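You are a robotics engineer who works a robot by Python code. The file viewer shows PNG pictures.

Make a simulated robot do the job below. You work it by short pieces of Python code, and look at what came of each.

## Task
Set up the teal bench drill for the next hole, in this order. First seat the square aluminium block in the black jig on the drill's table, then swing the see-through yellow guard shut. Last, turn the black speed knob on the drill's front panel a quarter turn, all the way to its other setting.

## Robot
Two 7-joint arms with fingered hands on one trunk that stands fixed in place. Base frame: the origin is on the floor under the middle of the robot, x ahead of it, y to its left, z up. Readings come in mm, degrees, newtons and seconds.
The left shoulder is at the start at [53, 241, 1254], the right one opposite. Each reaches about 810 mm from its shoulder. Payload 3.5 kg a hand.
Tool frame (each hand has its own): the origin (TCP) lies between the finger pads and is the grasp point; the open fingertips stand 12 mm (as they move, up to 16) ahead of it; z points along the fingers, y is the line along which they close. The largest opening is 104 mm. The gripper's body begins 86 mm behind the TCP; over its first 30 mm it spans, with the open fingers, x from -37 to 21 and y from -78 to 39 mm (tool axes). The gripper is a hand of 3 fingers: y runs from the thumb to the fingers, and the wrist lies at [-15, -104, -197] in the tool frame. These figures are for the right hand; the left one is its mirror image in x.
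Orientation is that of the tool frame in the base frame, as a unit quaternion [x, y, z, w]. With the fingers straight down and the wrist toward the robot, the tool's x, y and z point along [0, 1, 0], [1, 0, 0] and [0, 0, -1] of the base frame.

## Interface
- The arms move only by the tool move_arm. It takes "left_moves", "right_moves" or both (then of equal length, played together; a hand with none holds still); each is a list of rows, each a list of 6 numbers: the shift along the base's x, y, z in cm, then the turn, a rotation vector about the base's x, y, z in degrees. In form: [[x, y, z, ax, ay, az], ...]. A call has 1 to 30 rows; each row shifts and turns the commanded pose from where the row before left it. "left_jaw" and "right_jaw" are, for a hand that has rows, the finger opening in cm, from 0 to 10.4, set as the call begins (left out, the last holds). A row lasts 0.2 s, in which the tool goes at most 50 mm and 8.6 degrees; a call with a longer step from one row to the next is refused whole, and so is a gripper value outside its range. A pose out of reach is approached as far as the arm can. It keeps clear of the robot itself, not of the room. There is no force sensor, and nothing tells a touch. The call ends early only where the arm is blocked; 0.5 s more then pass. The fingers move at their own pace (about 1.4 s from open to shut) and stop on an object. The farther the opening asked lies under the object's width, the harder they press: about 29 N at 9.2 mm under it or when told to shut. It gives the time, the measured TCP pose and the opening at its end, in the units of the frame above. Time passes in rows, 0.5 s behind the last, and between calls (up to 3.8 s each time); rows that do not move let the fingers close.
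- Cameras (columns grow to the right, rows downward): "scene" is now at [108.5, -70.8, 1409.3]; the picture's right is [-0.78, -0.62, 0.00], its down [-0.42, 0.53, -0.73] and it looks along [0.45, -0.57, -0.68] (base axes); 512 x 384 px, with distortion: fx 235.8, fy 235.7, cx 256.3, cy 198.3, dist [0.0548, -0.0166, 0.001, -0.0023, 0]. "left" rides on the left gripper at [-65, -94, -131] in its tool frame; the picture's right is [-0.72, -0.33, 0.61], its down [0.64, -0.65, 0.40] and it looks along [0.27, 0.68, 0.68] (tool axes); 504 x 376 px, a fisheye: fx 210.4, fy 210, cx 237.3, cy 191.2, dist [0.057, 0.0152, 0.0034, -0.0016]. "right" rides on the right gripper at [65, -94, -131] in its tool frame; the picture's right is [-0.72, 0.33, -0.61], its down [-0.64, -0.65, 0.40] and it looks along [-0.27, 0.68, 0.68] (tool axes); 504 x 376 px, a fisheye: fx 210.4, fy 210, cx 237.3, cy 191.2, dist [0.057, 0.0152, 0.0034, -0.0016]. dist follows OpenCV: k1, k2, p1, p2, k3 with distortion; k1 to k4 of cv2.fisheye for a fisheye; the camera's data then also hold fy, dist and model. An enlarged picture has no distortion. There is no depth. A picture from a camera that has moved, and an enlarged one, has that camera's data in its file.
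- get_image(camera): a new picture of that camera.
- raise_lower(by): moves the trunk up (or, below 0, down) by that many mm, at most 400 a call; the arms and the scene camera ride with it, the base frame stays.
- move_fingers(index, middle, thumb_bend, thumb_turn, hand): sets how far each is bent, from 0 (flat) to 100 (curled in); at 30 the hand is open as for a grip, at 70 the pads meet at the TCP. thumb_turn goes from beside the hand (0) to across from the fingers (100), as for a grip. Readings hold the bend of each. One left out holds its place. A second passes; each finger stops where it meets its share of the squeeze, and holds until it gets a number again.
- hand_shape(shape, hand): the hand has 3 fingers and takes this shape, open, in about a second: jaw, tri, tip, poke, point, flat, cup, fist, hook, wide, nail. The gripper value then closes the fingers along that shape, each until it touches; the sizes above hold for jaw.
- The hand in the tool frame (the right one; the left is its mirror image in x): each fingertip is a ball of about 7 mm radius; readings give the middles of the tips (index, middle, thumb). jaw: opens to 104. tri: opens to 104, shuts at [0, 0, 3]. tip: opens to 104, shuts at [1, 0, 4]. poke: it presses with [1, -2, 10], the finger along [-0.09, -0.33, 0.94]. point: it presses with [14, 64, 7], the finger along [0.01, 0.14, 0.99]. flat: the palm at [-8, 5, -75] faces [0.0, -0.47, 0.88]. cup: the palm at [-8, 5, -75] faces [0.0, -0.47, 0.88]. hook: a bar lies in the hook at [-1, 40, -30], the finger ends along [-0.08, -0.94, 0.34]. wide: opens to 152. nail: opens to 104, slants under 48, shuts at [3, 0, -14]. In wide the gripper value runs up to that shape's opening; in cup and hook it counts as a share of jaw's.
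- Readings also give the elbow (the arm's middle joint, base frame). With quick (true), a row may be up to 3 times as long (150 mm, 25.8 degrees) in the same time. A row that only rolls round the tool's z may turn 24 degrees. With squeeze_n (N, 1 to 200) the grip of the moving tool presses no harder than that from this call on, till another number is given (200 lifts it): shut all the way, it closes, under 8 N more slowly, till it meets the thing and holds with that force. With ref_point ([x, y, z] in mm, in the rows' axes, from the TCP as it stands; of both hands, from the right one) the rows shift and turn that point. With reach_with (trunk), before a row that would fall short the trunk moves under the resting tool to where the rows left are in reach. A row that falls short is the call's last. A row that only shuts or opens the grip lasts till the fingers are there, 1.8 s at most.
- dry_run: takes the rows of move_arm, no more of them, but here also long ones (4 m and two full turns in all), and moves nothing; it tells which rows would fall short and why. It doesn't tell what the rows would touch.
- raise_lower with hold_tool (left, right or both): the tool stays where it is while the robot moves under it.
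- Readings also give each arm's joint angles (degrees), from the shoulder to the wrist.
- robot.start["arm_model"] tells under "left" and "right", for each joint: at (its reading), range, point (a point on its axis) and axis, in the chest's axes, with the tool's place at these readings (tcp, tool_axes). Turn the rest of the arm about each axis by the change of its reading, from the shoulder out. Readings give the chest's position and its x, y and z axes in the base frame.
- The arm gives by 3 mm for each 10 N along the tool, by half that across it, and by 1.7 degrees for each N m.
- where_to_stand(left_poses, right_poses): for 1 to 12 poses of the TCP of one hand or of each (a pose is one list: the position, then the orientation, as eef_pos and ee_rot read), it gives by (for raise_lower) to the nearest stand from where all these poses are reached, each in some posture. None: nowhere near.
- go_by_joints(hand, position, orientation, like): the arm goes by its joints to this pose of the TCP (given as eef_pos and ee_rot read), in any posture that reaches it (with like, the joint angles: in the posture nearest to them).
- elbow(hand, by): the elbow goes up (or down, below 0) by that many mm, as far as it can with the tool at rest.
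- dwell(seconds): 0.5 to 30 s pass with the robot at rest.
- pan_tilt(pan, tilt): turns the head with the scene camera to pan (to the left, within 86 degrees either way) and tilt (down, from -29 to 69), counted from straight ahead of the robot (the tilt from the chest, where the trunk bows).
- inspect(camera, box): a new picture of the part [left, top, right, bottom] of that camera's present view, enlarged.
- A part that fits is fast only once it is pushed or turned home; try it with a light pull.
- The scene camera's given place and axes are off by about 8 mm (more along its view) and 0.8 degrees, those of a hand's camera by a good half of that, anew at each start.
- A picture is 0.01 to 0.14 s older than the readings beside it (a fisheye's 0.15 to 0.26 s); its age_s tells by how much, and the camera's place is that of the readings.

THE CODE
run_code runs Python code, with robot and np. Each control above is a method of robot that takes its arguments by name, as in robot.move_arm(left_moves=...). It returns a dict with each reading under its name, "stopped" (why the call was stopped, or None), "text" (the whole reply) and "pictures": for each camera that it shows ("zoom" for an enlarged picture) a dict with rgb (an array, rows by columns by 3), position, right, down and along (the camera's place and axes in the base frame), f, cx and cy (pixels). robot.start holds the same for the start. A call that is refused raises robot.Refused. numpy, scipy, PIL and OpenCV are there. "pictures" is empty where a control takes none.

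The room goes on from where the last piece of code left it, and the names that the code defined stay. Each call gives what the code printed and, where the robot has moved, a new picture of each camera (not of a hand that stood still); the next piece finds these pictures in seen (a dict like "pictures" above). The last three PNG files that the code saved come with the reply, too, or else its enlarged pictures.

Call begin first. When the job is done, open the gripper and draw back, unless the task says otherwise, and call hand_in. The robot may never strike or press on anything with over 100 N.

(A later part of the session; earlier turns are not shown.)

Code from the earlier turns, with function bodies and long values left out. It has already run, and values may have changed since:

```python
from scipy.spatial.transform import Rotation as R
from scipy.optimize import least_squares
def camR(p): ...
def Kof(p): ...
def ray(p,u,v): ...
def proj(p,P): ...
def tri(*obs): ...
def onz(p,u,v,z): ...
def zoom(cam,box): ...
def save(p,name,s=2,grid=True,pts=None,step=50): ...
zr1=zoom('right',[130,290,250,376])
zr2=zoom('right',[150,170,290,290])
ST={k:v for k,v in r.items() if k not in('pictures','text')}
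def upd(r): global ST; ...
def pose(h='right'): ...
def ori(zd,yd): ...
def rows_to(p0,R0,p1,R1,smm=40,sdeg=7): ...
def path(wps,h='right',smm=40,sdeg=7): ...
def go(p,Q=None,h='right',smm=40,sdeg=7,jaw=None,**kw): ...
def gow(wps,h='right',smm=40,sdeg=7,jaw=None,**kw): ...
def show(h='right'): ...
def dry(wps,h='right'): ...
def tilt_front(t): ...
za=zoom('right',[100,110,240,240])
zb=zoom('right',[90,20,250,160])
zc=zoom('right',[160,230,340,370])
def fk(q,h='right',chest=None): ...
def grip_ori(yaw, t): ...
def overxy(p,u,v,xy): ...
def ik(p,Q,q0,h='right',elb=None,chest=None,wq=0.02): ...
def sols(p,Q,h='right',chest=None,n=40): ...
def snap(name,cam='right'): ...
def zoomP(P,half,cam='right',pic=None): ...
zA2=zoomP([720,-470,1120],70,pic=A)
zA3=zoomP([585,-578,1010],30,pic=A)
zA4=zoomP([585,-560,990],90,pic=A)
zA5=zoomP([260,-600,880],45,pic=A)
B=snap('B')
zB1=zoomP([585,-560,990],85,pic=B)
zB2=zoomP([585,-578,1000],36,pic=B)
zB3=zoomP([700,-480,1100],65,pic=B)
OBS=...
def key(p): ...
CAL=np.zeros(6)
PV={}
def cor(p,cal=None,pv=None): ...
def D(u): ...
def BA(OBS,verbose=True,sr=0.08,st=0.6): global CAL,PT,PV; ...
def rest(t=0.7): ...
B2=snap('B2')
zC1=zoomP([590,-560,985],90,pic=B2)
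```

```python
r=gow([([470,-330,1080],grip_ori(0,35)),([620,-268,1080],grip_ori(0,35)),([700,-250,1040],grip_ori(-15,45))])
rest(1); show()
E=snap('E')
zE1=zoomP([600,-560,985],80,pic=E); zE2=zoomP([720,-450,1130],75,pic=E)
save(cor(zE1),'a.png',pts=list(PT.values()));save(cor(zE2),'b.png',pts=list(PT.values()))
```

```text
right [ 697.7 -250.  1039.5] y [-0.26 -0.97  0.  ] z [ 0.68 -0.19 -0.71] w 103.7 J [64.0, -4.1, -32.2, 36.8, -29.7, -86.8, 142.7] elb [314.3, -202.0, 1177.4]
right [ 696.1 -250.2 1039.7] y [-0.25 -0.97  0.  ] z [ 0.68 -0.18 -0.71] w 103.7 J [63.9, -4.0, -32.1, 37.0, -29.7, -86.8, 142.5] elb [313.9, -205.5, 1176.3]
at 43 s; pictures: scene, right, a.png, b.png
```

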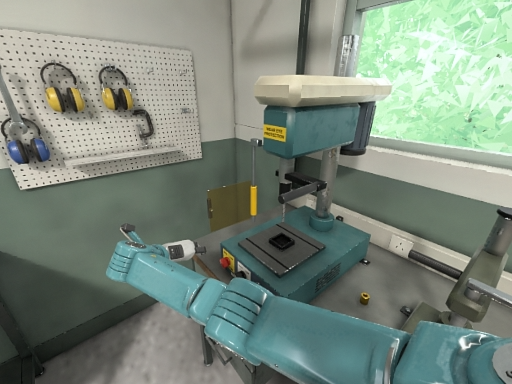

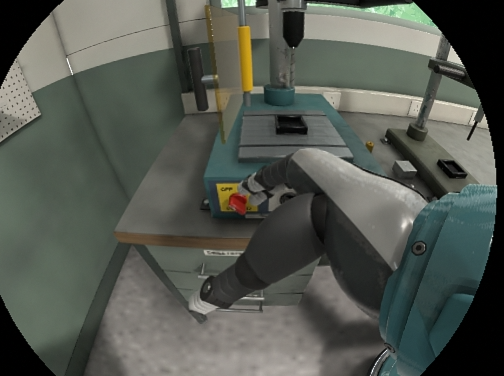

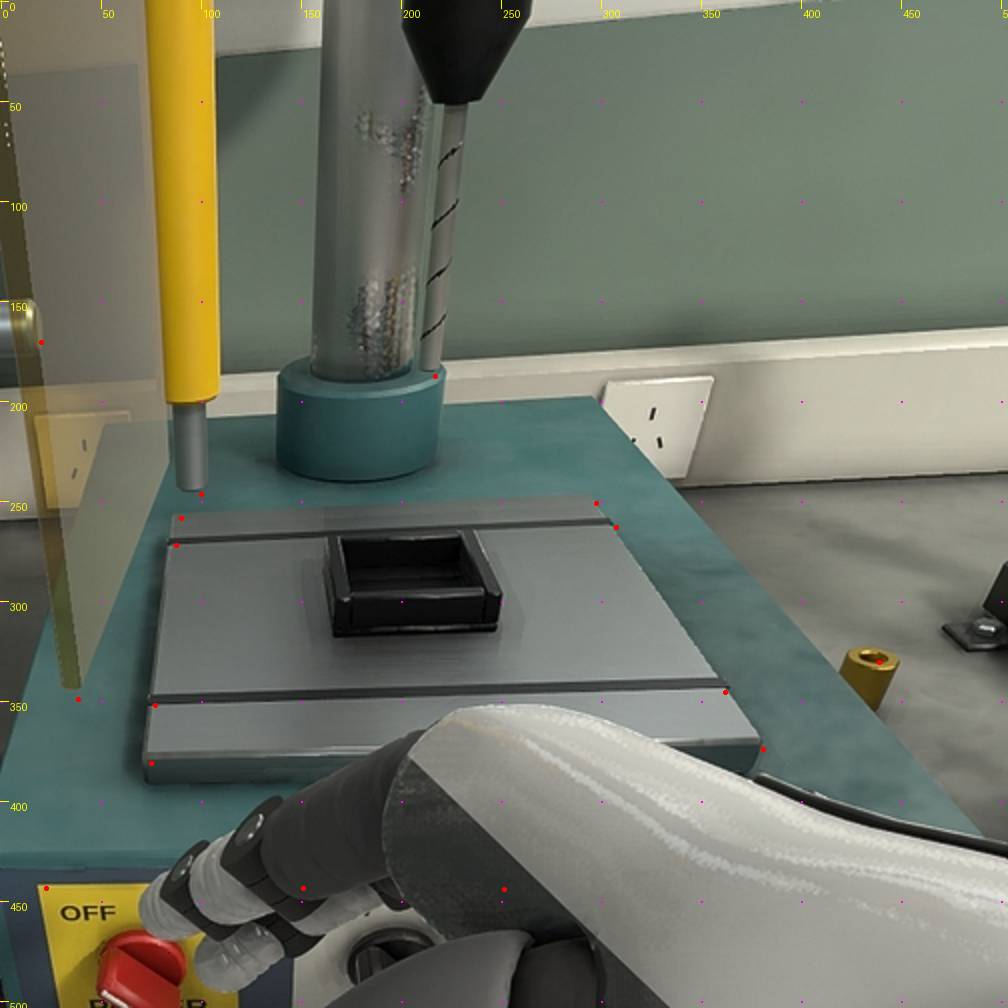

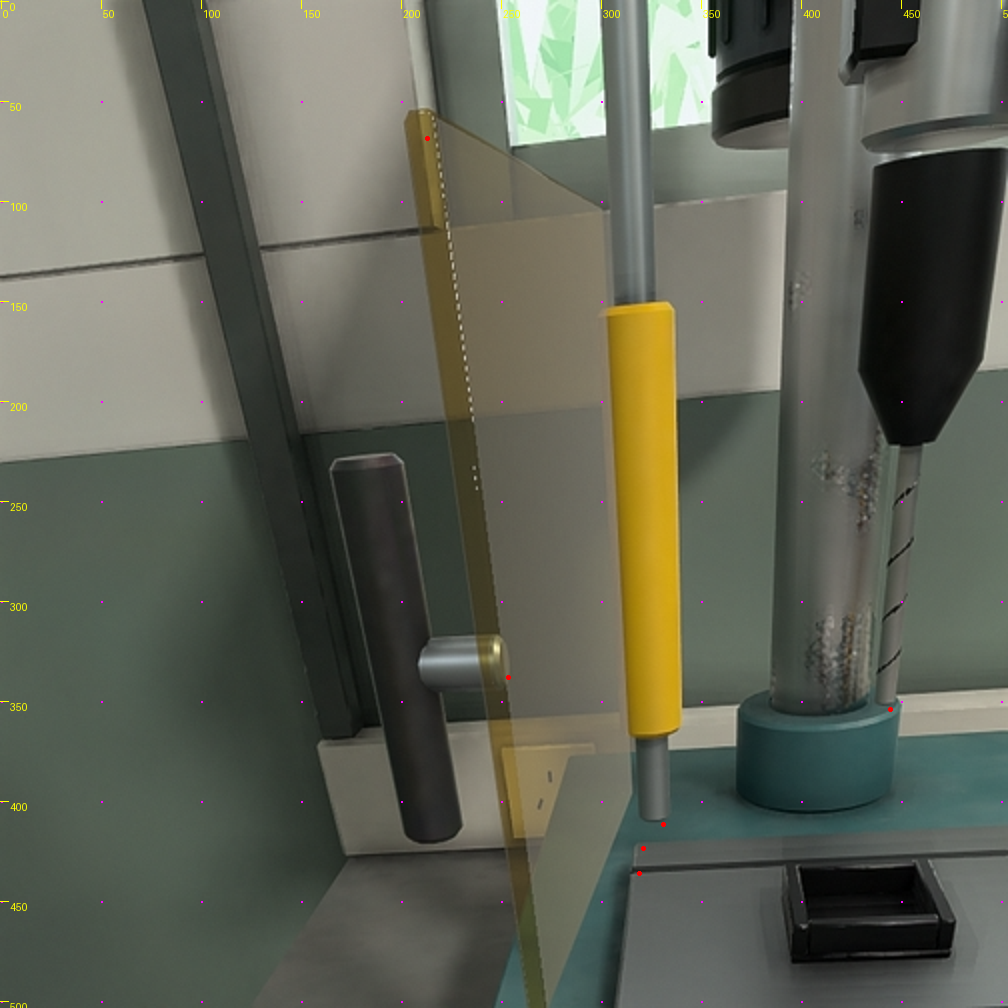

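```python
ADD={
 'sFL':[(zC1,246,597.5),(zE1,149,699)],
 'sFR':[(zC1,768,689.5),(zE1,728,686)],
 'sBL':[(zC1,490,365),(zE1,168,542)],
 'sBR':[(zC1,912.5,387.5),(zE1,611,522)],
 'tFL':[(zC1,169,681),(zE1,144,755)],
 'tFR':[(zC1,716,800),(zE1,761,741)],
 'tBR':[(zC1,935,342),(zE1,594,497)],
 'tBL':[(zC1,534,327),(zE1,173,515)],
 'bit':[(zC1,501,276),(zE1,430,369)],
 'pin':[(zC1,206,411),(zE1,192,488)],
 'gBot':[(zE1,71,688)],
 'gTop':[(zE2,419,111)],
 'yTL':[(zC1,45,805),(zE1,38,885)],
 'wTL':[(zC1,233,863)],
 'wTR':[(zC1,408,914)],
 'bush':[(zE1,874,657)],
 'stud':[(zE2,504,660)],
}
for k,v in ADD.items(): OBS[k]+=v
STALE=[za['position'],zA4['position'],zB1['position']]
def BA(OBS,verbose=True,sr=0.06,st=0.5,level=()):
    global CAL,PT,PVS
    names=list(OBS); keys=[]
    def kidx(p):
        for i,k in enumerate(keys):
            if np.linalg.norm(k[0]-p['position'])<1.2 and np.linalg.norm(k[1]-p['along'])<0.01: return i
        keys.append((p['position'],p['along'])); return len(keys)-1
    L=[(i,kidx(p),p,camR(p),D(u),D(v)) for i,n in enumerate(names) for p,u,v in OBS[n]]
    X0=np.array([tri(*[(cor(p),D(u),D(v)) for p,u,v in OBS[n]])[0] for n in names]); nk=len(keys)
    w=np.array([30. if any(np.linalg.norm(k[0]-s)<1.2 for s in STALE) else 1. for k in keys])[:,None]
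    def f(x):
        cal=x[:6];pv=x[6:6+6*nk].reshape(nk,6);X=x[6+6*nk:].reshape(-1,3);e=[]
        Rs=R.from_rotvec(np.radians(cal[:3]+pv[:,:3])).as_matrix()
        for i,k,p,Rm,u,v in L:
            c=Rs[k]@(Rm@(X[i]-p['position'])-cal[3:]-pv[k,3:])
            e+=[(p['cx']+p['f']*c[0]/c[2]-u)/0.7,(p['cy']+p['f']*c[1]/c[2]-v)/0.7]
        for g in level:
            zz=np.array([X[names.index(n),2] for n in g]); e+=list((zz-zz.mean())/0.2)
        return np.concatenate([e,cal[:3]/0.6,cal[3:]/5,(pv[:,:3]/sr/w).ravel(),(pv[:,3:]/st/w).ravel()])
    s=least_squares(f,np.concatenate([CAL,np.zeros(6*nk),X0.ravel()]),loss='soft_l1',f_scale=2)
    CAL=s.x[:6];X=s.x[6+6*nk:].reshape(-1,3);PT=dict(zip(names,X));pv=s.x[6:6+6*nk].reshape(nk,6)
    PVS=[(k[0],v) for k,v in zip(keys,pv)]
    cov=np.linalg.inv(s.jac.T@s.jac);sd=np.sqrt(np.diag(cov))
    print('cal',CAL,'sd',sd[:6]);print(pv)
    res=s.fun[:2*len(L)].reshape(-1,2)*0.7
    if verbose:
        for i,n in enumerate(names): print(n,X[i],'sd',sd[6+6*nk+3*i:][:3],np.round([np.linalg.norm(res[j]) for j,l in enumerate(L) if l[0]==i],1))
LEV=[('sFL','sFR','sBL','sBR'),('wTL','wTR')]
BA(OBS,level=LEV)
r=upd(robot.hand_shape(shape='tip',hand='right')); print(ST['right_fingertips'],ST['right_bend'])
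r=upd(robot.move_arm(right_moves=[[0]*6],right_jaw=4.6)); rest(); print(ST['right_fingertips'],ST['right_bend'],ST['right_width'])
```

```text
cal [-0.23 -0.35 -0.17  0.24 -2.49 -0.94] sd [0.13 0.14 0.15 1.34 1.95 4.17]
[[ 0.16  0.22 -0.2  -0.13  1.55 -0.99]
 [-2.09  1.51  2.2   3.99  7.08 -1.86]
 [ 0.03  0.12  0.13  0.98 -1.56 -2.7 ]
 [ 0.01  0.01 -0.01 -0.05  0.05  0.16]
 [-0.04 -0.04 -0.03  0.11 -0.2  -0.03]
 [ 0.03  0.02  0.03 -0.06  0.11 -0.14]]
sFL [ 710.6  -509.5   973.75] sd [1.42 1.6  3.5 ] [0.2 0.7 0.5 0.7 0.4 0.2]
sFR [ 490.69 -508.9   973.69] sd [1.64 1.79 3.5 ] [0.2 0.8 0.8 1.5 0.3 1.4]
sBL [ 710.63 -669.77  973.75] sd [1.65 1.64 3.5 ] [0.3 0.5 0.5 0.2 0.1]
sBR [ 490.55 -669.45  973.77] sd [1.79 1.87 3.5 ] [0.3 0.3 0.3 0.2 0.3]
tFL [ 709.77 -471.02  971.52] sd [1.44 1.64 3.52] [0.1 1.2 1.8 0.8 0.6 1. ]
tFR [ 491.37 -470.67  972.56] sd [1.62 1.78 3.52] [0.7 2.6 0.8 1.3 0.6 0.5]
tBR [ 490.47 -705.12  973.43] sd [1.85 2.05 3.56] [0.5 0.3 1.1 0.2 0.9]
tBL [ 709.56 -707.41  973.13] sd [1.77 1.94 3.56] [0.2 0.6 0.6 0.3]
bit [ 600.51 -588.06 1068.52] sd [1.64 1.68 3.6 ] [0.3 0.5 0.7 0.1]
pin [ 690.78 -529.37 1048.65] sd [1.5  1.62 3.59] [0.5 0.9 1.9 0.9 0.5]
gBot [ 714.92 -366.43 1058.74] sd [1.41 1.78 3.62] [0.4 0.1 0.7 0.4]
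gTop [ 715.14 -366.57 1208.68] sd [1.5  1.91 3.88] [0.6 0.5 0.4]
bFL [ 770.53 -430.95  956.6 ] sd [2.38 1.75 3.84] [0.3 0.5 0.5]
yTL [ 747.89 -428.53  945.18] sd [1.41 1.67 3.5 ] [0.4 0.4 0.4 0.3 0.3 0.2]
wTL [ 653.39 -428.09  945.85] sd [1.91 1.71 3.69] [0.1 0.1 0.4 0.2]
wTR [ 582.08 -428.47  945.84] sd [1.81 1.76 3.69] [0.3 0.6 0.6]
blk [ 256.32 -581.74  879.61] sd [1.9  2.41 3.76] [0.1 0.2 0.1]
bush [ 321.24 -695.67  881.12] sd [1.94 2.36 3.65] [0.2 0.3 0.8 0.6 0.2]
peg [1597.54 -806.88 1048.82] sd [11.75  6.1   4.61] [0.1 0.4 0.5]
stud [ 714.82 -378.56 1133.82] sd [1.45 1.8  3.73] [0.7 0.2 1.  0.7]
[[0.9, 57.7, 2.4], [-8.6, -2.9, -46.6], [-0.1, -59.5, 2.0]] [31.0, 92.0, 30.0, 97.0]
[[-0.4, 28.9, 3.8], [-8.5, -3.9, -46.8], [-0.4, -30.7, 2.9]] [52.0, 93.0, 52.0, 100.0] 45.3
at 46 s; pictures: scene, right
```

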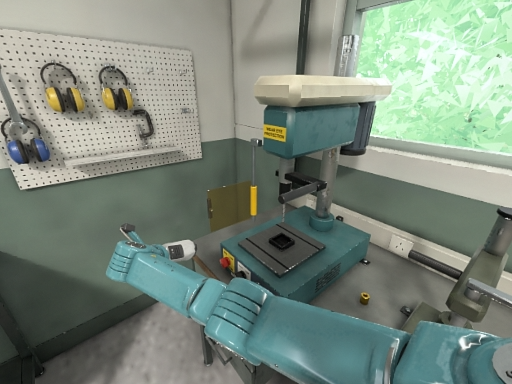

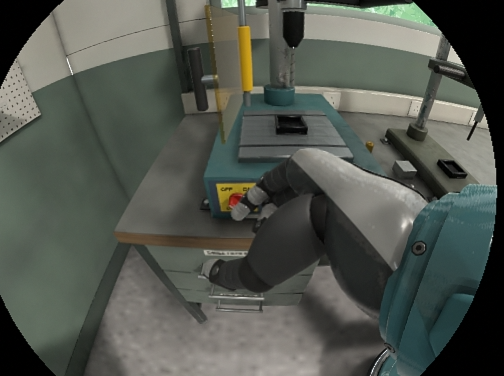

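```python
def tips(h='right'):
    p,Q=pose(h); return [p+Q.apply(t) for t in ST[h+'_fingertips']]
F=snap('F'); p,Q=pose()
zF=zoomP(p,60,pic=F)
save(cor(zF),'a.png',pts=tips()+[p])
def corv(p):
    for k,v in PVS:
        if np.linalg.norm(k-p['position'])<1.2: return cor(p,pv=v)
    return cor(p)
def T(*o): 
    X,e=tri(*[(corv(p),D(u),D(v)) for p,u,v in o]); return X,e
print('jig FL top',T((zB2,162,662),(zA3,114,900),(zE1,328,599)) if 0 else '')
for n,o in dict(FLtop=[(zB2,163,660),(zA3,113,902),(zE1,335,598)],FRtop=[(zB2,582,712),(zA3,598,772),(zE1,500,592)],
  BRtop=[(zB2,808,397),(zA3,615,603),(zE1,475,531)],BLtop=[(zB2,423,372),(zA3,184,737),(zE1,326,535)],
  FLbot=[(zB2,206,751),(zE1,334,637)],FRbot=[(zB2,622,806),(zA3,620,888),(zE1,497,631)],
  inBL=[(zB2,441,401),(zA3,222,742),(zE1,342,541)],inBR=[(zB2,750,424),(zA3,566,636),(zE1,461,538)],
  floorBL=[(zB2,470,466),(zA3,238,812)]).items(): print(n,*T(*o))
print('block',[T(*o)[0] for o in ([(zr1,438,467),(zA5,737,894),(zc,208,286)],[(zr1,543,518),(zA5,678,863),(zc,268,254)],[(zr1,475,688),(zA5,812,836)],[(zr1,360,637),(zA5,895,868),(zc,230,353)],[(zr1,412,456),(zA5,714,939),(zc,193,287)],[(zr1,334,618),(zA5,860,921),(zc,215,353)])])
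```

```text
jig FL top 
FLtop [ 634.08 -556.86  991.26] [0.6 0.4 0.6]
FRtop [ 567.48 -556.16  991.05] [0.44 0.63 0.91]
BRtop [ 567.1  -621.19  991.88] [0.2  0.14 0.24]
BLtop [ 633.66 -622.3   991.77] [0.46 0.33 0.67]
FLbot [ 634.16 -555.49  974.93] [0.06 0.06]
FRbot [ 566.86 -555.01  975.06] [0.16 0.36 0.24]
inBL [ 626.78 -616.29  991.1 ] [0.34 0.43 0.63]
inBR [ 574.   -615.58  991.01] [0.04 0.08 0.05]
floorBL [ 626.57 -615.79  979.24] [0.23 0.23]
block [array([ 279.01, -557.13,  878.88]), array([ 279.65, -605.98,  877.89]), array([ 232.45, -605.95,  879.46]), array([ 232.64, -556.74,  880.13]), array([ 279.53, -558.65,  850.37]), array([ 232.39, -558.87,  849.93])]
at 46 s; pictures: a.png
```

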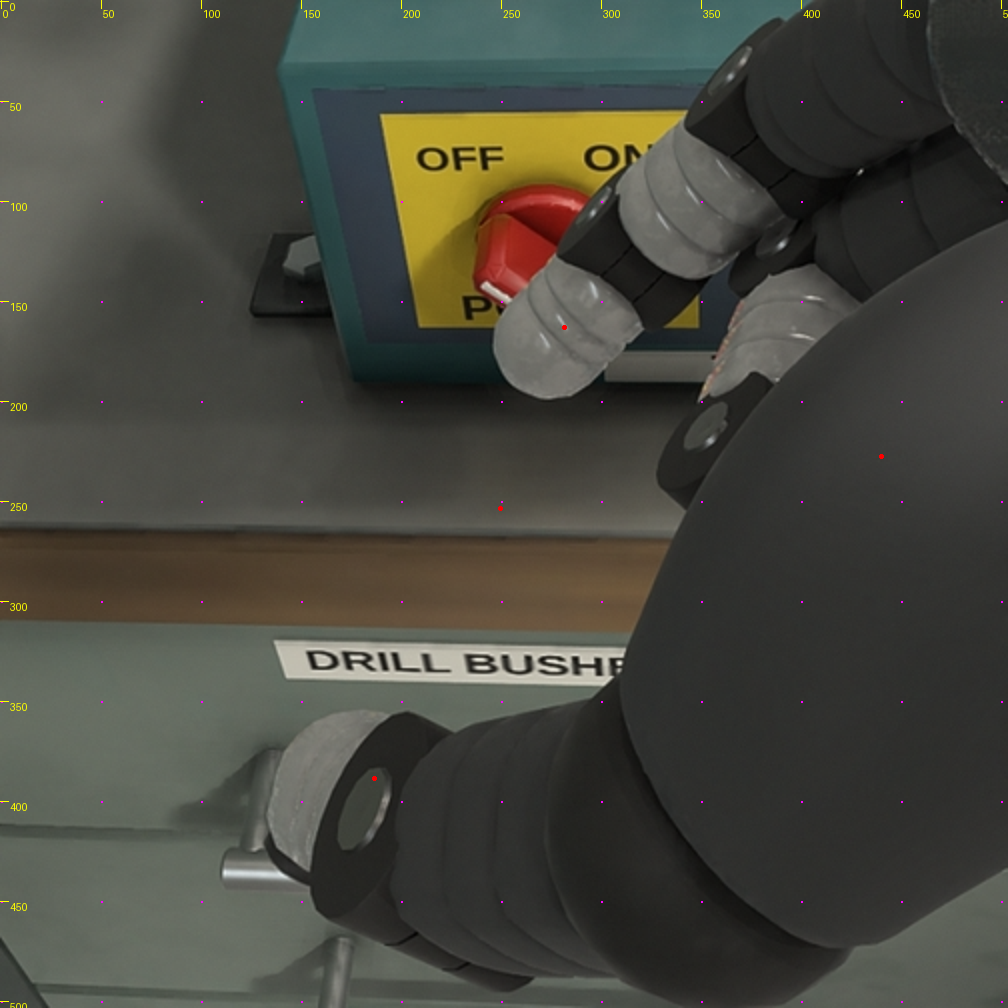

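```python
print('lever',T((zr2,756,400),(zb,714,934)),T((zr2,756,400),(za,679,372)))
TT=38
def byw(w,Q): return np.array(w,float)-Q.apply([-15,-104,-197])
Qa=grip_ori(-30,TT);Qb=grip_ori(-60,TT);Qc=grip_ori(-90,TT)
wps=[(byw([440,-230,1140],Qa),Qa),(byw([380,-320,1135],Qb),Qb),(byw([360,-400,1110],Qc),Qc)]
dry(wps)
r=gow(wps[:1],jaw=7.5)
r=upd(robot.elbow(hand='right',by=-80)); show()
```

```text
lever (array([ 480.77, -446.84, 1234.  ]), array([0.48, 0.48])) (array([ 478.45, -445.21, 1236.27]), array([0.28, 0.28]))
every row is in reach
right fingertips at the last pose, as now bent (base frame): [[229.0, -567.0, 999.0], [262.0, -521.0, 1023.0], [289.0, -566.0, 1000.0]]
right [ 530.  -403.7 1034.6] y [-0.5  -0.87 -0.  ] z [ 0.69 -0.39 -0.61] w 72.6 J [27.1, 12.9, -14.5, 96.9, -43.9, -103.2, 132.2] elb [185.6, -301.8, 1046.9]
right [ 530.1 -403.2 1034.1] y [-0.5  -0.87 -0.01] z [ 0.69 -0.39 -0.61] w 72.6 J [26.1, 7.9, -9.6, 96.7, -49.2, -99.3, 128.8] elb [181.7, -276.6, 1037.4]
at 49 s; pictures: scene, right
```

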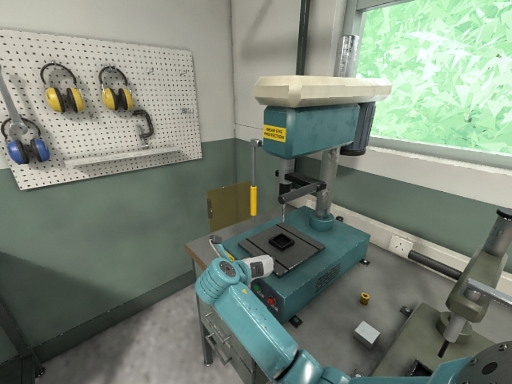

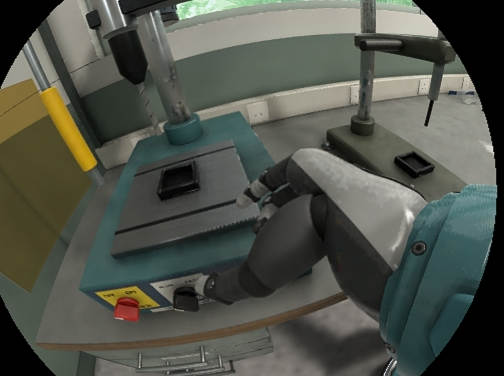

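```python
r=gow(wps[1:2])
if ST['right_elbow'][1]>-380 and not r['stopped']:
    r=gow(wps[2:3])
rest(1);show()
```

```text
right [ 376.  -509.4 1019.1] y [-0.87 -0.5   0.  ] z [ 0.39 -0.68 -0.62] w 72.6 J [14.8, 11.3, 5.4, 106.9, -56.4, -113.3, 133.4] elb [128.6, -302.6, 1018.7]
right [ 254.7 -568.4 1005.6] y [-1.  0. -0.] z [-0.   -0.79 -0.61] w 72.6 J [15.0, 5.6, 26.8, 103.7, -68.7, -115.9, 137.7] elb [127.9, -279.6, 1017.1]
right [ 254.5 -568.8 1005.5] y [-1. -0. -0.] z [ 0.   -0.79 -0.61] w 72.6 J [14.9, 5.6, 26.8, 103.7, -68.6, -115.8, 137.7] elb [128.4, -284.7, 1014.8]
at 53 s; pictures: scene, right
```

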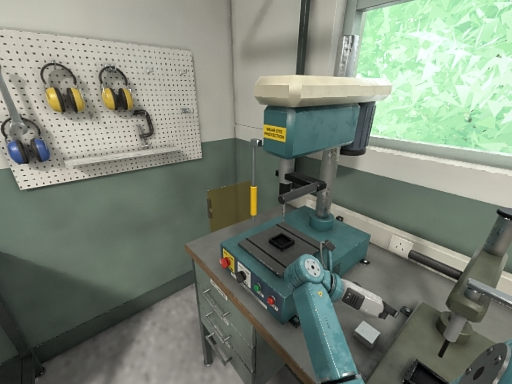

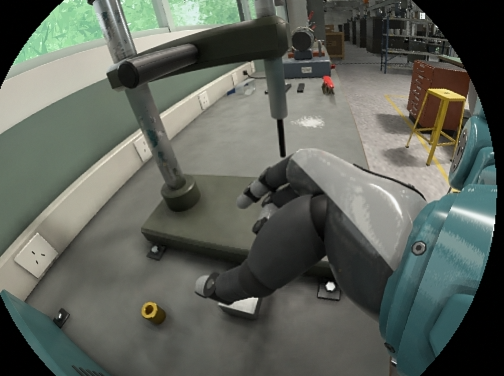

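```python
G=snap('G'); zG=zoomP([240,-660,870],70,pic=G); save(cor(zG),'a.png',pts=[PT['bush'],PT['blk']])
dry([([256,-578,930],Qc),([256,-578,876],Qc)])
r=go([256,-578,935],Qc,smm=25); rest(1); show()
H=snap('H'); zH=zoomP([256,-581,890],62,pic=H); save(cor(zH),'b.png',pts=[PT['bush'],PT['blk']]+tips())
upd(robot.pan_tilt(pan=-65,tilt=42)); rest(0.5)
S=snap('S','scene'); zS=zoomP([256,-581,900],42,'scene',S); save(zS,'c.png',pts=[PT['blk']]+tips())
```

```text
every row is in reach
right fingertips at the last pose, as now bent (base frame): [[212.0, -580.0, 873.0], [260.0, -535.0, 897.0], [302.0, -580.0, 873.0]]
right [ 256.9 -579.8  933.7] y [-1.  0. -0.] z [ 0.   -0.79 -0.62] w 72.6 J [15.4, 1.5, 32.7, 91.1, -67.4, -104.7, 149.5] elb [127.1, -264.1, 1017.4]
right [ 257.  -579.8  934. ] y [-1.  0. -0.] z [ 0.   -0.79 -0.62] w 72.6 J [15.4, 1.5, 32.8, 91.2, -67.3, -104.7, 149.3] elb [127.1, -264.1, 1017.4]
at 57 s; pictures: scene, right, a.png, b.png, c.png
```

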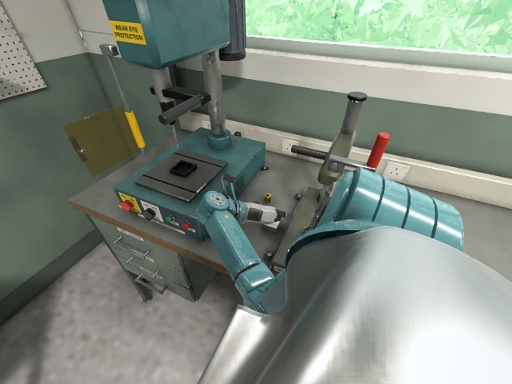

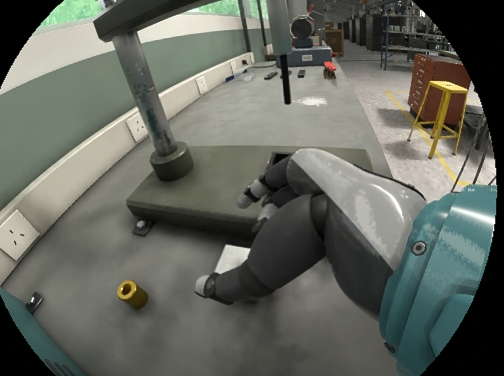

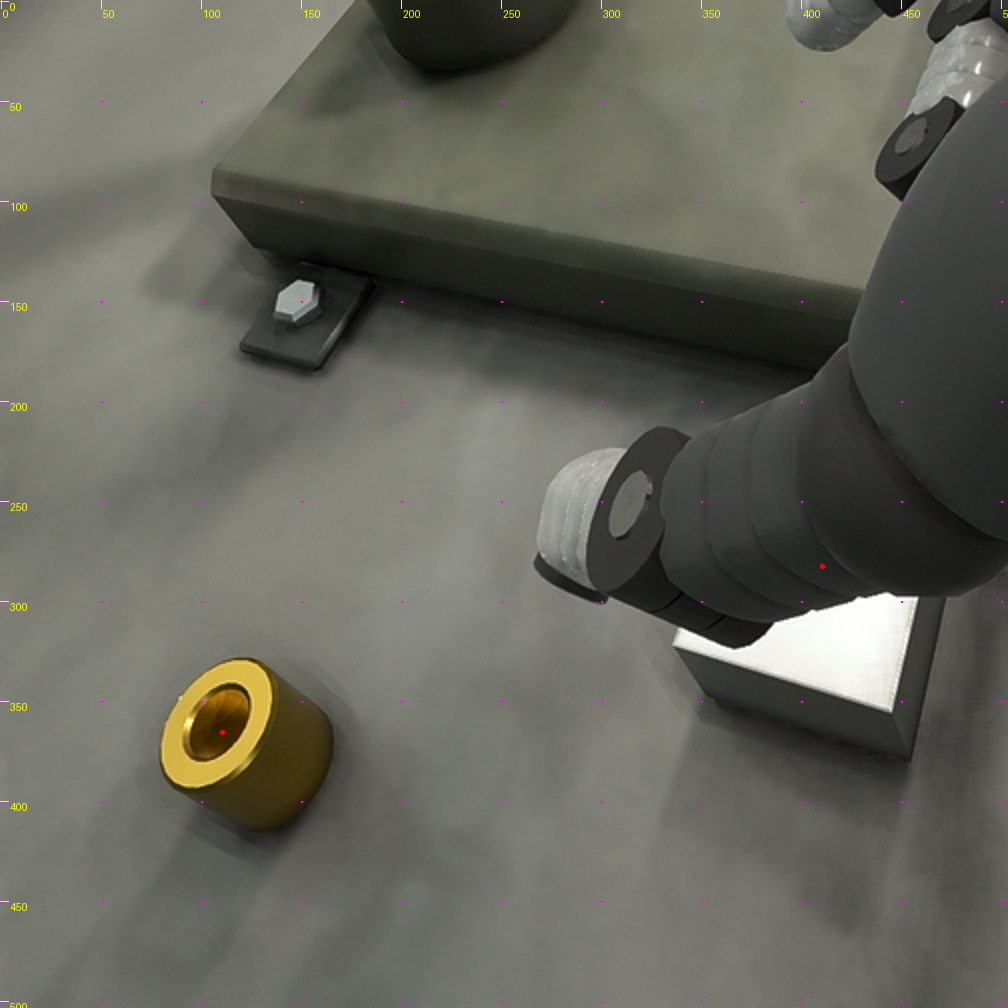

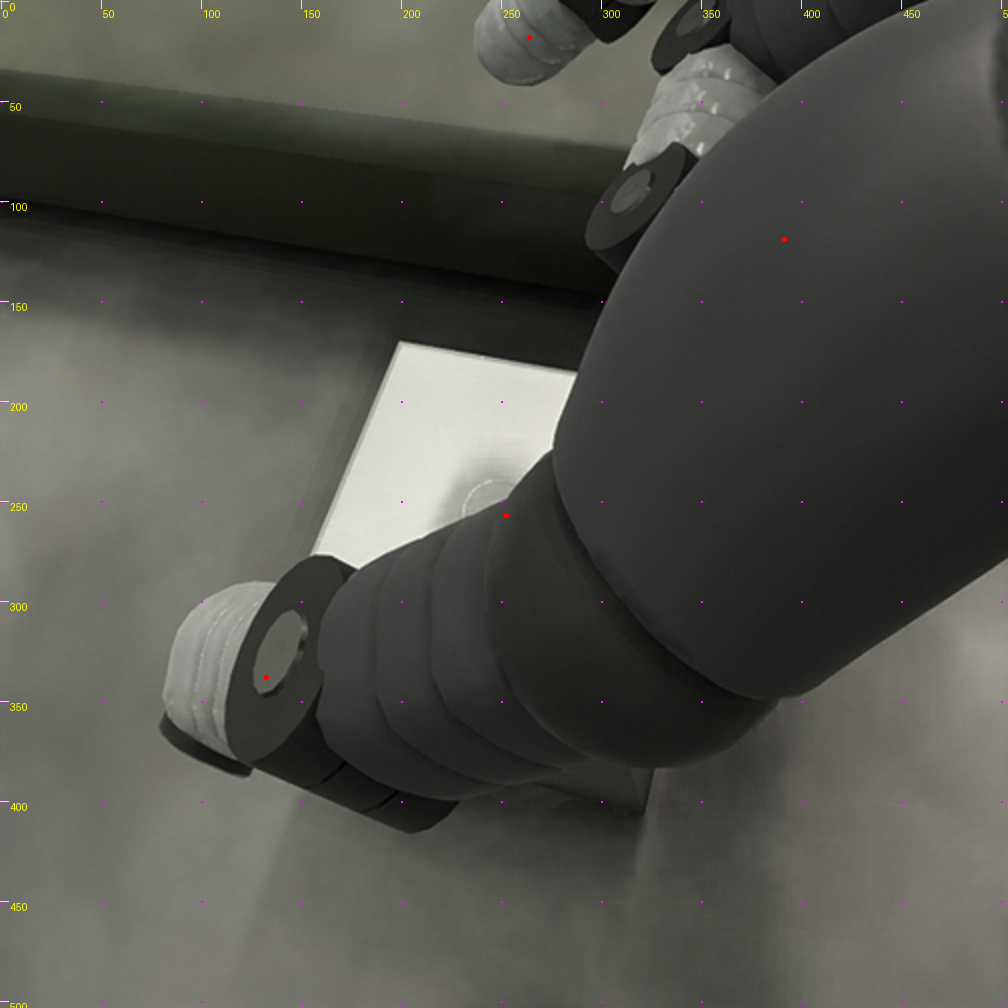

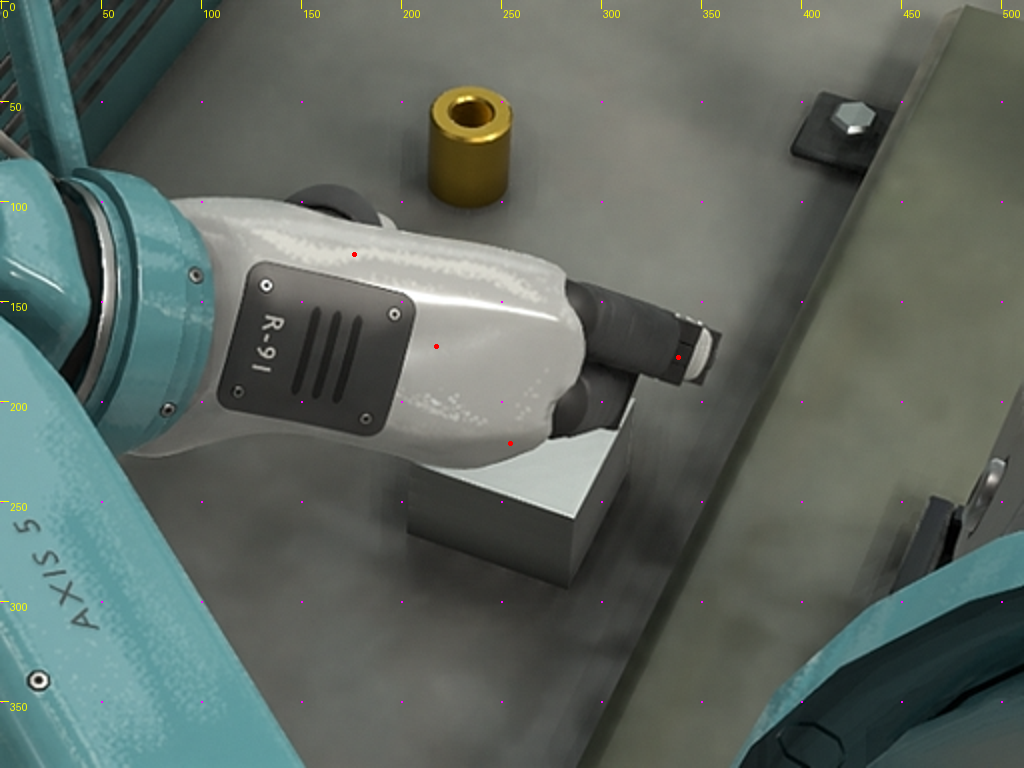

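```python
OBS['c1']=[(zr1,438,467),(zA5,737,894),(zc,208,286),(zG,893,711)]
OBS['c2']=[(zr1,543,518),(zA5,678,863),(zc,268,254),(zG,673,645)]
OBS['c3']=[(zr1,475,688),(zA5,812,836),(zH,400,342)]
OBS['c4']=[(zr1,360,637),(zA5,895,868),(zc,230,353)]
OBS['c1b']=[(zr1,412,456),(zA5,714,939),(zG,910,760),(zH,643,814)]
OBS['bush']+=[(zG,216,722)]
OBS['blk']+=[(zH,494,509)]
OBS['tapc']=[(zG,215,171),(zA5,680,724)]
LEV+=[('c1','c2','c3','c4','blk')]
BA(OBS,level=LEV)
zt=PT['tapc'][2]
print(onz(cor(zH),D(0),D(68),zt),onz(cor(zH),D(620),D(147),zt),onz(cor(zH),D(0),D(200),PT['c1b'][2]),onz(cor(zH),D(600),D(298),PT['c1b'][2]))
```

```text
cal [-0.17 -0.27 -0.1   1.35 -3.37 -1.91] sd [0.12 0.11 0.09 0.76 1.51 1.21]
[[ 0.17  0.23 -0.19 -0.28  1.2  -0.69]
 [-2.18  1.51  2.29  4.69  7.58 -1.12]
 [ 0.06  0.1   0.09  0.45 -1.77 -2.97]
 [ 0.01  0.01 -0.01 -0.09  0.09 -0.  ]
 [-0.05 -0.03 -0.03 -0.04 -0.38  0.14]
 [ 0.02  0.02  0.04  0.03  0.13 -0.15]
 [-0.02  0.   -0.   -0.05 -0.22  0.21]
 [ 0.03 -0.01  0.    0.16  0.34 -0.2 ]]
sFL [ 709.97 -509.21  974.65] sd [0.88 0.95 1.69] [0.2 0.7 0.5 0.6 0.5 0.2]
sFR [ 490.05 -509.16  974.6 ] sd [0.56 0.79 1.7 ] [0.1 1.  0.8 1.3 0.2 1.5]
sBL [ 710.29 -669.4   974.64] sd [1.07 1.28 1.7 ] [0.3 0.4 0.4 0.1 0.2]
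sBR [ 490.25 -669.75  974.66] sd [0.7  1.15 1.7 ] [0.4 0.4 0.3 0.2 0.2]
tFL [ 709.04 -470.72  972.46] sd [0.93 0.92 1.74] [0.1 1.2 1.8 0.9 0.6 1.1]
tFR [ 490.63 -470.86  973.54] sd [0.54 0.7  1.76] [0.8 2.5 0.7 1.4 0.6 0.5]
tBR [ 490.26 -705.47  974.27] sd [0.75 1.47 1.82] [0.5 0.5 1.1 0.2 0.9]
tBL [ 709.34 -707.14  973.94] sd [1.19 1.68 1.81] [0.2 0.6 0.5 0.3]
bit [ 600.07 -588.11 1069.44] sd [0.82 1.07 1.61] [0.4 0.4 0.7 0.1]
pin [ 690.22 -529.16 1049.58] sd [0.91 1.01 1.63] [0.5 0.9 1.8 0.9 0.5]
gBot [ 714.02 -366.15 1059.77] sd [0.85 0.9  1.66] [0.4 0.2 0.8 0.4]
gTop [ 714.26 -366.35 1209.71] sd [0.94 1.14 1.57] [0.6 0.5 0.4]
bFL [ 769.29 -430.41  957.8 ] sd [2.12 1.07 2.37] [0.4 0.4 0.4]
yTL [ 747.04 -428.12  946.14] sd [0.97 0.91 1.78] [0.4 0.5 0.4 0.2 0.2 0.2]
wTL [ 652.43 -427.87  946.93] sd [1.49 0.87 2.18] [0.1 0.2 0.4 0.2]
wTR [ 581.16 -428.43  946.92] sd [1.23 0.83 2.19] [0.2 0.5 0.5]
blk [ 255.31 -582.86  880.09] sd [0.59 0.75 1.88] [0.5 0.4 0.2 0.2]
bush [ 320.67 -696.71  881.75] sd [0.64 1.15 2.  ] [0.5 0.5 1.2 0.7 0.1 0.1]
peg [1593.83 -802.75 1049.56] sd [11.15  5.5   3.09] [0.3 0.5 0.7]
stud [ 713.96 -378.33 1134.86] sd [0.89 0.98 1.6 ] [0.7 0.2 0.9 0.7]
c1 [ 278.86 -558.26  880.02] sd [0.55 0.71 1.88] [0.2 1.1 2.3 0.2]
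c2 [ 279.56 -606.07  880.03] sd [0.58 0.79 1.88] [0.2 1.  0.6 0.4]
c3 [ 231.61 -606.81  880.09] sd [0.65 0.82 1.87] [0.5 0.8 0.1]
c4 [ 231.45 -558.49  880.09] sd [0.6  0.83 1.88] [0.3 0.6 1.1]
c1b [ 279.17 -558.58  851.29] sd [0.55 0.71 2.1 ] [0.5 0.7 0.3 0.3]
tapc [ 196.21 -801.09  890.24] sd [1.88 3.23 2.9 ] [0.1 0.2]
[ 194.6  -704.89  890.24] [ 194.98 -578.87  890.24] [ 198.11 -721.29  851.29] [ 197.99 -586.93  851.29]
at 57 s; pictures: none, as the robot has not moved
```

```python
Qp=grip_ori(-89.5,TT)
def fine(p,Q,h='right',tol=0.7,n=2,**kw):
    for i in range(n):
        p0,Q0=pose(h)
        if np.linalg.norm(p0-p)<tol and (Q*Q0.inv()).magnitude()<np.radians(0.3): break
        r=upd(robot.move_arm(**{h+'_moves':rows_to(p0,Q0,p,Q,10,3)+[[0]*6]},**kw))
        if r['stopped']: break
    show(h)
r=go([254.8,-580,900],Qp,smm=15,jaw=6.2); rest(0.5)
fine([254.8,-580,897],Qp)
r=go([254.8,-580,876],Qp,smm=7); rest(0.7); show(); print(tips())
H2=snap('H2'); zH2=zoomP([256,-581,880],62,pic=H2); save(cor(zH2),'a.png',pts=[PT[k] for k in('blk','c1','c2','c3','c4','c1b')]+tips())
S=snap('S','scene'); zS=zoomP([256,-581,880],42,'scene',S); save(zS,'b.png',pts=[PT['blk']]+tips())
```

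```text
right [ 254.9 -577.8  901.4] y [-1.   -0.01  0.01] z [ 0.   -0.79 -0.61] w 60.7 J [14.5, 0.8, 33.4, 85.2, -66.6, -101.0, 155.3] elb [126.2, -261.0, 1012.7]
right [ 254.3 -580.   897.4] y [-1.   -0.01 -0.  ] z [ 0.01 -0.79 -0.62] w 60.8 J [14.5, 0.9, 33.7, 84.7, -66.0, -100.4, 155.8] elb [123.3, -260.1, 1013.7]
right [ 255.5 -579.9  876.5] y [-1.   -0.01  0.01] z [ 0.   -0.79 -0.62] w 60.8 J [14.8, 1.0, 34.0, 79.8, -65.9, -98.4, 159.7] elb [125.2, -259.4, 1013.6]
right [ 255.4 -579.8  876.8] y [-1.   -0.01  0.01] z [ 0.   -0.79 -0.62] w 60.8 J [14.8, 1.0, 34.0, 79.9, -65.9, -98.4, 159.7] elb [125.2, -259.4, 1013.6]
[array([ 216.91, -584.04,  874.24]), array([ 259.21, -537.67,  898.89]), array([ 294.7 , -581.59,  874.9 ])]
at 61 s; pictures: scene, right, a.png, b.png
```

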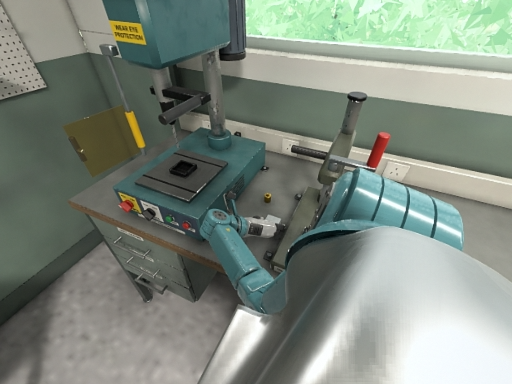

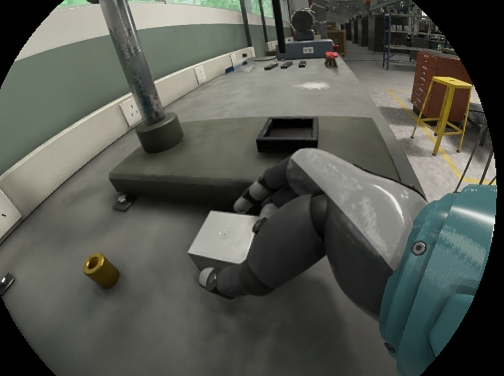

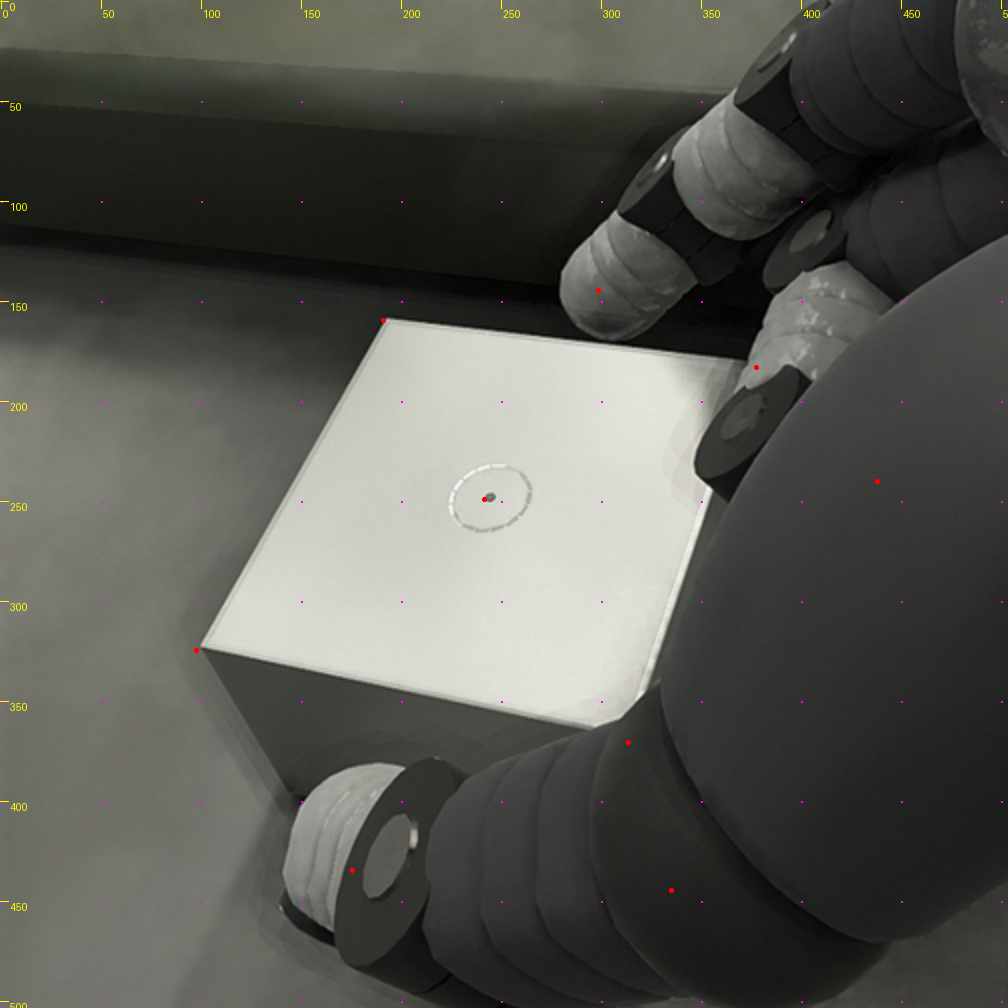

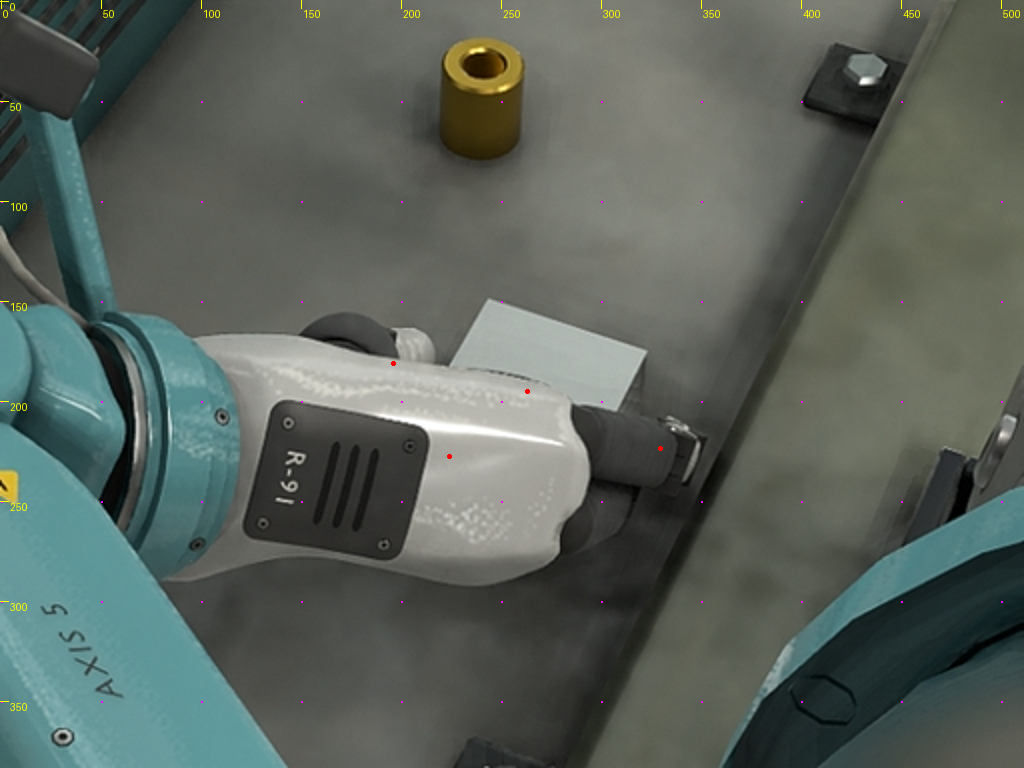

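```python
r=upd(robot.move_arm(right_moves=[[0]*6],right_jaw=0,squeeze_n=20)); rest(0.7); show(); print(ST['right_fingertips'],ST['right_bend'])
H3=snap('H3'); zH3=zoomP([256,-581,880],62,pic=H3); save(cor(zH3),'a.png',pts=[PT[k] for k in('blk','c1','c2','c3','c4','c1b')]+tips())
p,Q=pose()
r=go(p+[0,0,30],Q,smm=8); rest(0.7); show()
H4=snap('H4'); zH4=zoomP(pose()[0],62,pic=H4); save(cor(zH4),'b.png',pts=[PT[k]+pose()[0]-p for k in('blk','c1','c2','c3','c4','c1b')]+tips())
```

```text
right [ 255.5 -579.8  876.8] y [-1.   -0.01  0.  ] z [ 0.   -0.79 -0.62] w 39.7 J [14.8, 1.0, 34.0, 79.9, -65.9, -98.4, 159.7] elb [125.2, -259.4, 1013.6]
[[0.2, 27.3, 4.4], [-9.4, -2.8, -57.9], [-0.5, -30.1, 2.8]] [54.0, 100.0, 55.0, 100.0]
right [ 254.  -579.7  905. ] y [-1.   -0.01  0.01] z [ 0.   -0.79 -0.62] w 39.7 J [14.8, 0.7, 33.6, 86.1, -67.0, -101.2, 154.2] elb [123.7, -262.0, 1015.0]
right [ 254.2 -579.6  905.3] y [-1.   -0.01  0.01] z [ 0.   -0.79 -0.62] w 39.7 J [14.8, 0.7, 33.6, 86.1, -67.0, -101.2, 154.3] elb [123.7, -262.0, 1015.0]
at 65 s; pictures: scene, right, a.png, b.png
```

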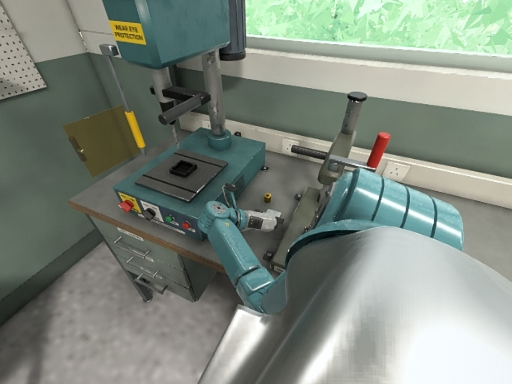

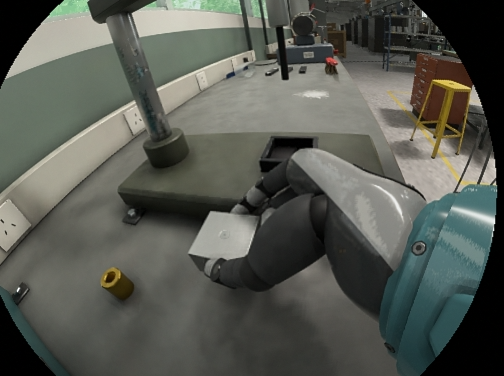

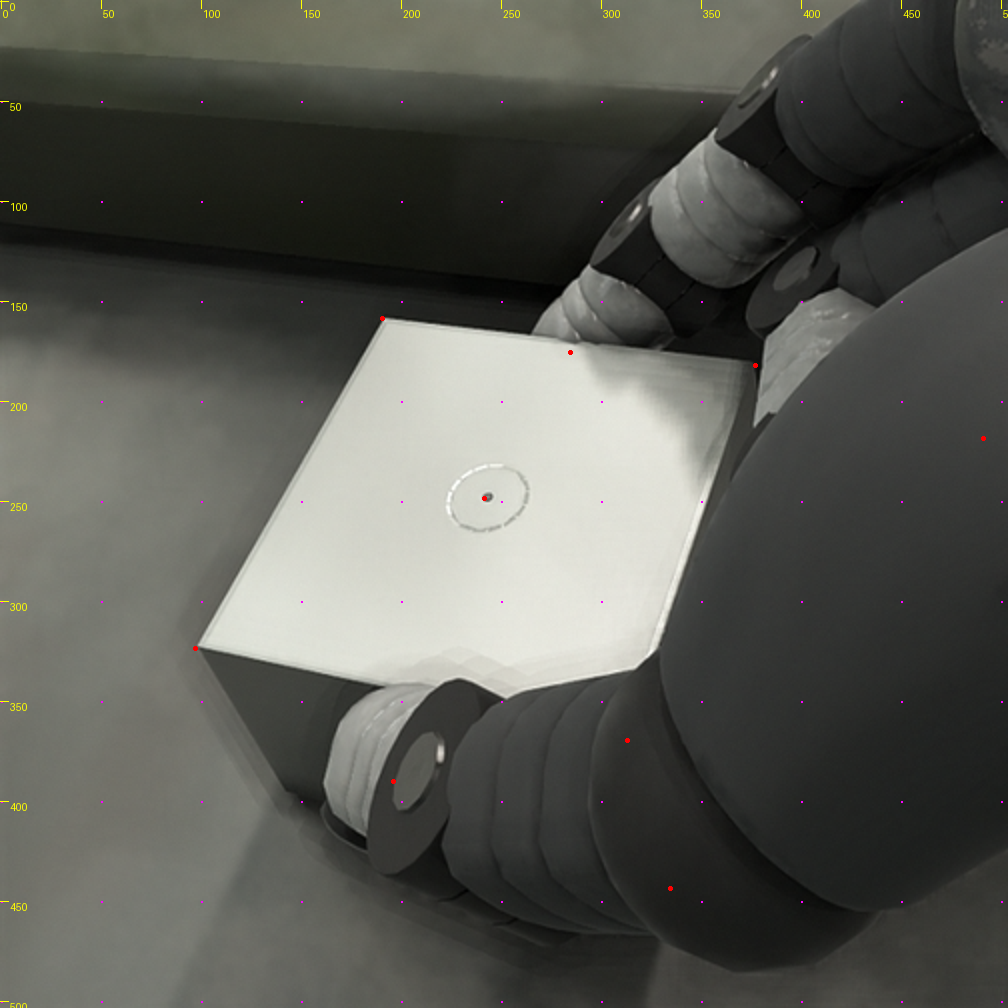

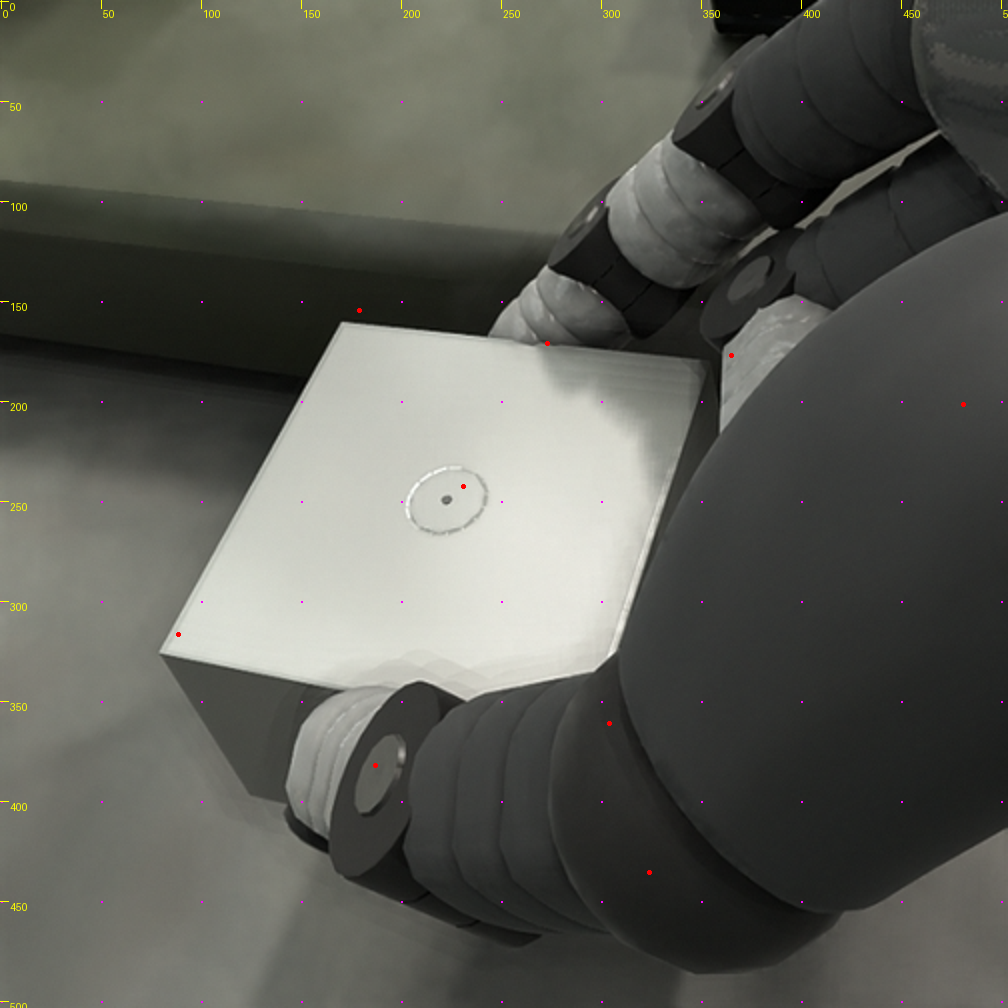

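```python
p_gr,Q_gr=p.copy(),Q
p4,Q4=pose()
for pic,pp,QQ in((H3,p,Q),(zH3,p,Q),(H4,p4,Q4),(zH4,p4,Q4)):
    print(QQ.inv().apply(pic['position']-pp),np.round(QQ.inv().apply(pic['along']),4).tolist(),np.round(QQ.inv().apply(pic['right']),4).tolist(),pic['f'],pic['cx'],pic['cy'])
r=robot.get_image(camera='right'); print(r['text'][:900])
print(fk(ST['right_joint angles'])[2],p4)
```

```text
[  63.53  -91.21 -131.96] [-0.2686, 0.6839, 0.6784] [-0.7201, 0.3252, -0.613] 210.4 237.3 191.2
[  63.53  -91.21 -131.96] [-0.2686, 0.6839, 0.6784] [-0.7201, 0.3252, -0.613] 778.6 291.6 85.7
[  64.76  -93.68 -131.57] [-0.267, 0.6827, 0.6801] [-0.7196, 0.3282, -0.612] 210.4 237.3 191.2
[  64.76  -93.68 -131.57] [-0.267, 0.6827, 0.6801] [-0.7196, 0.3282, -0.612] 779.3 270.3 86.2
taken
[ 255.89 -580.26  904.33] [ 254.2 -579.6  905.3]
at 65 s; pictures: none, as the robot has not moved
```

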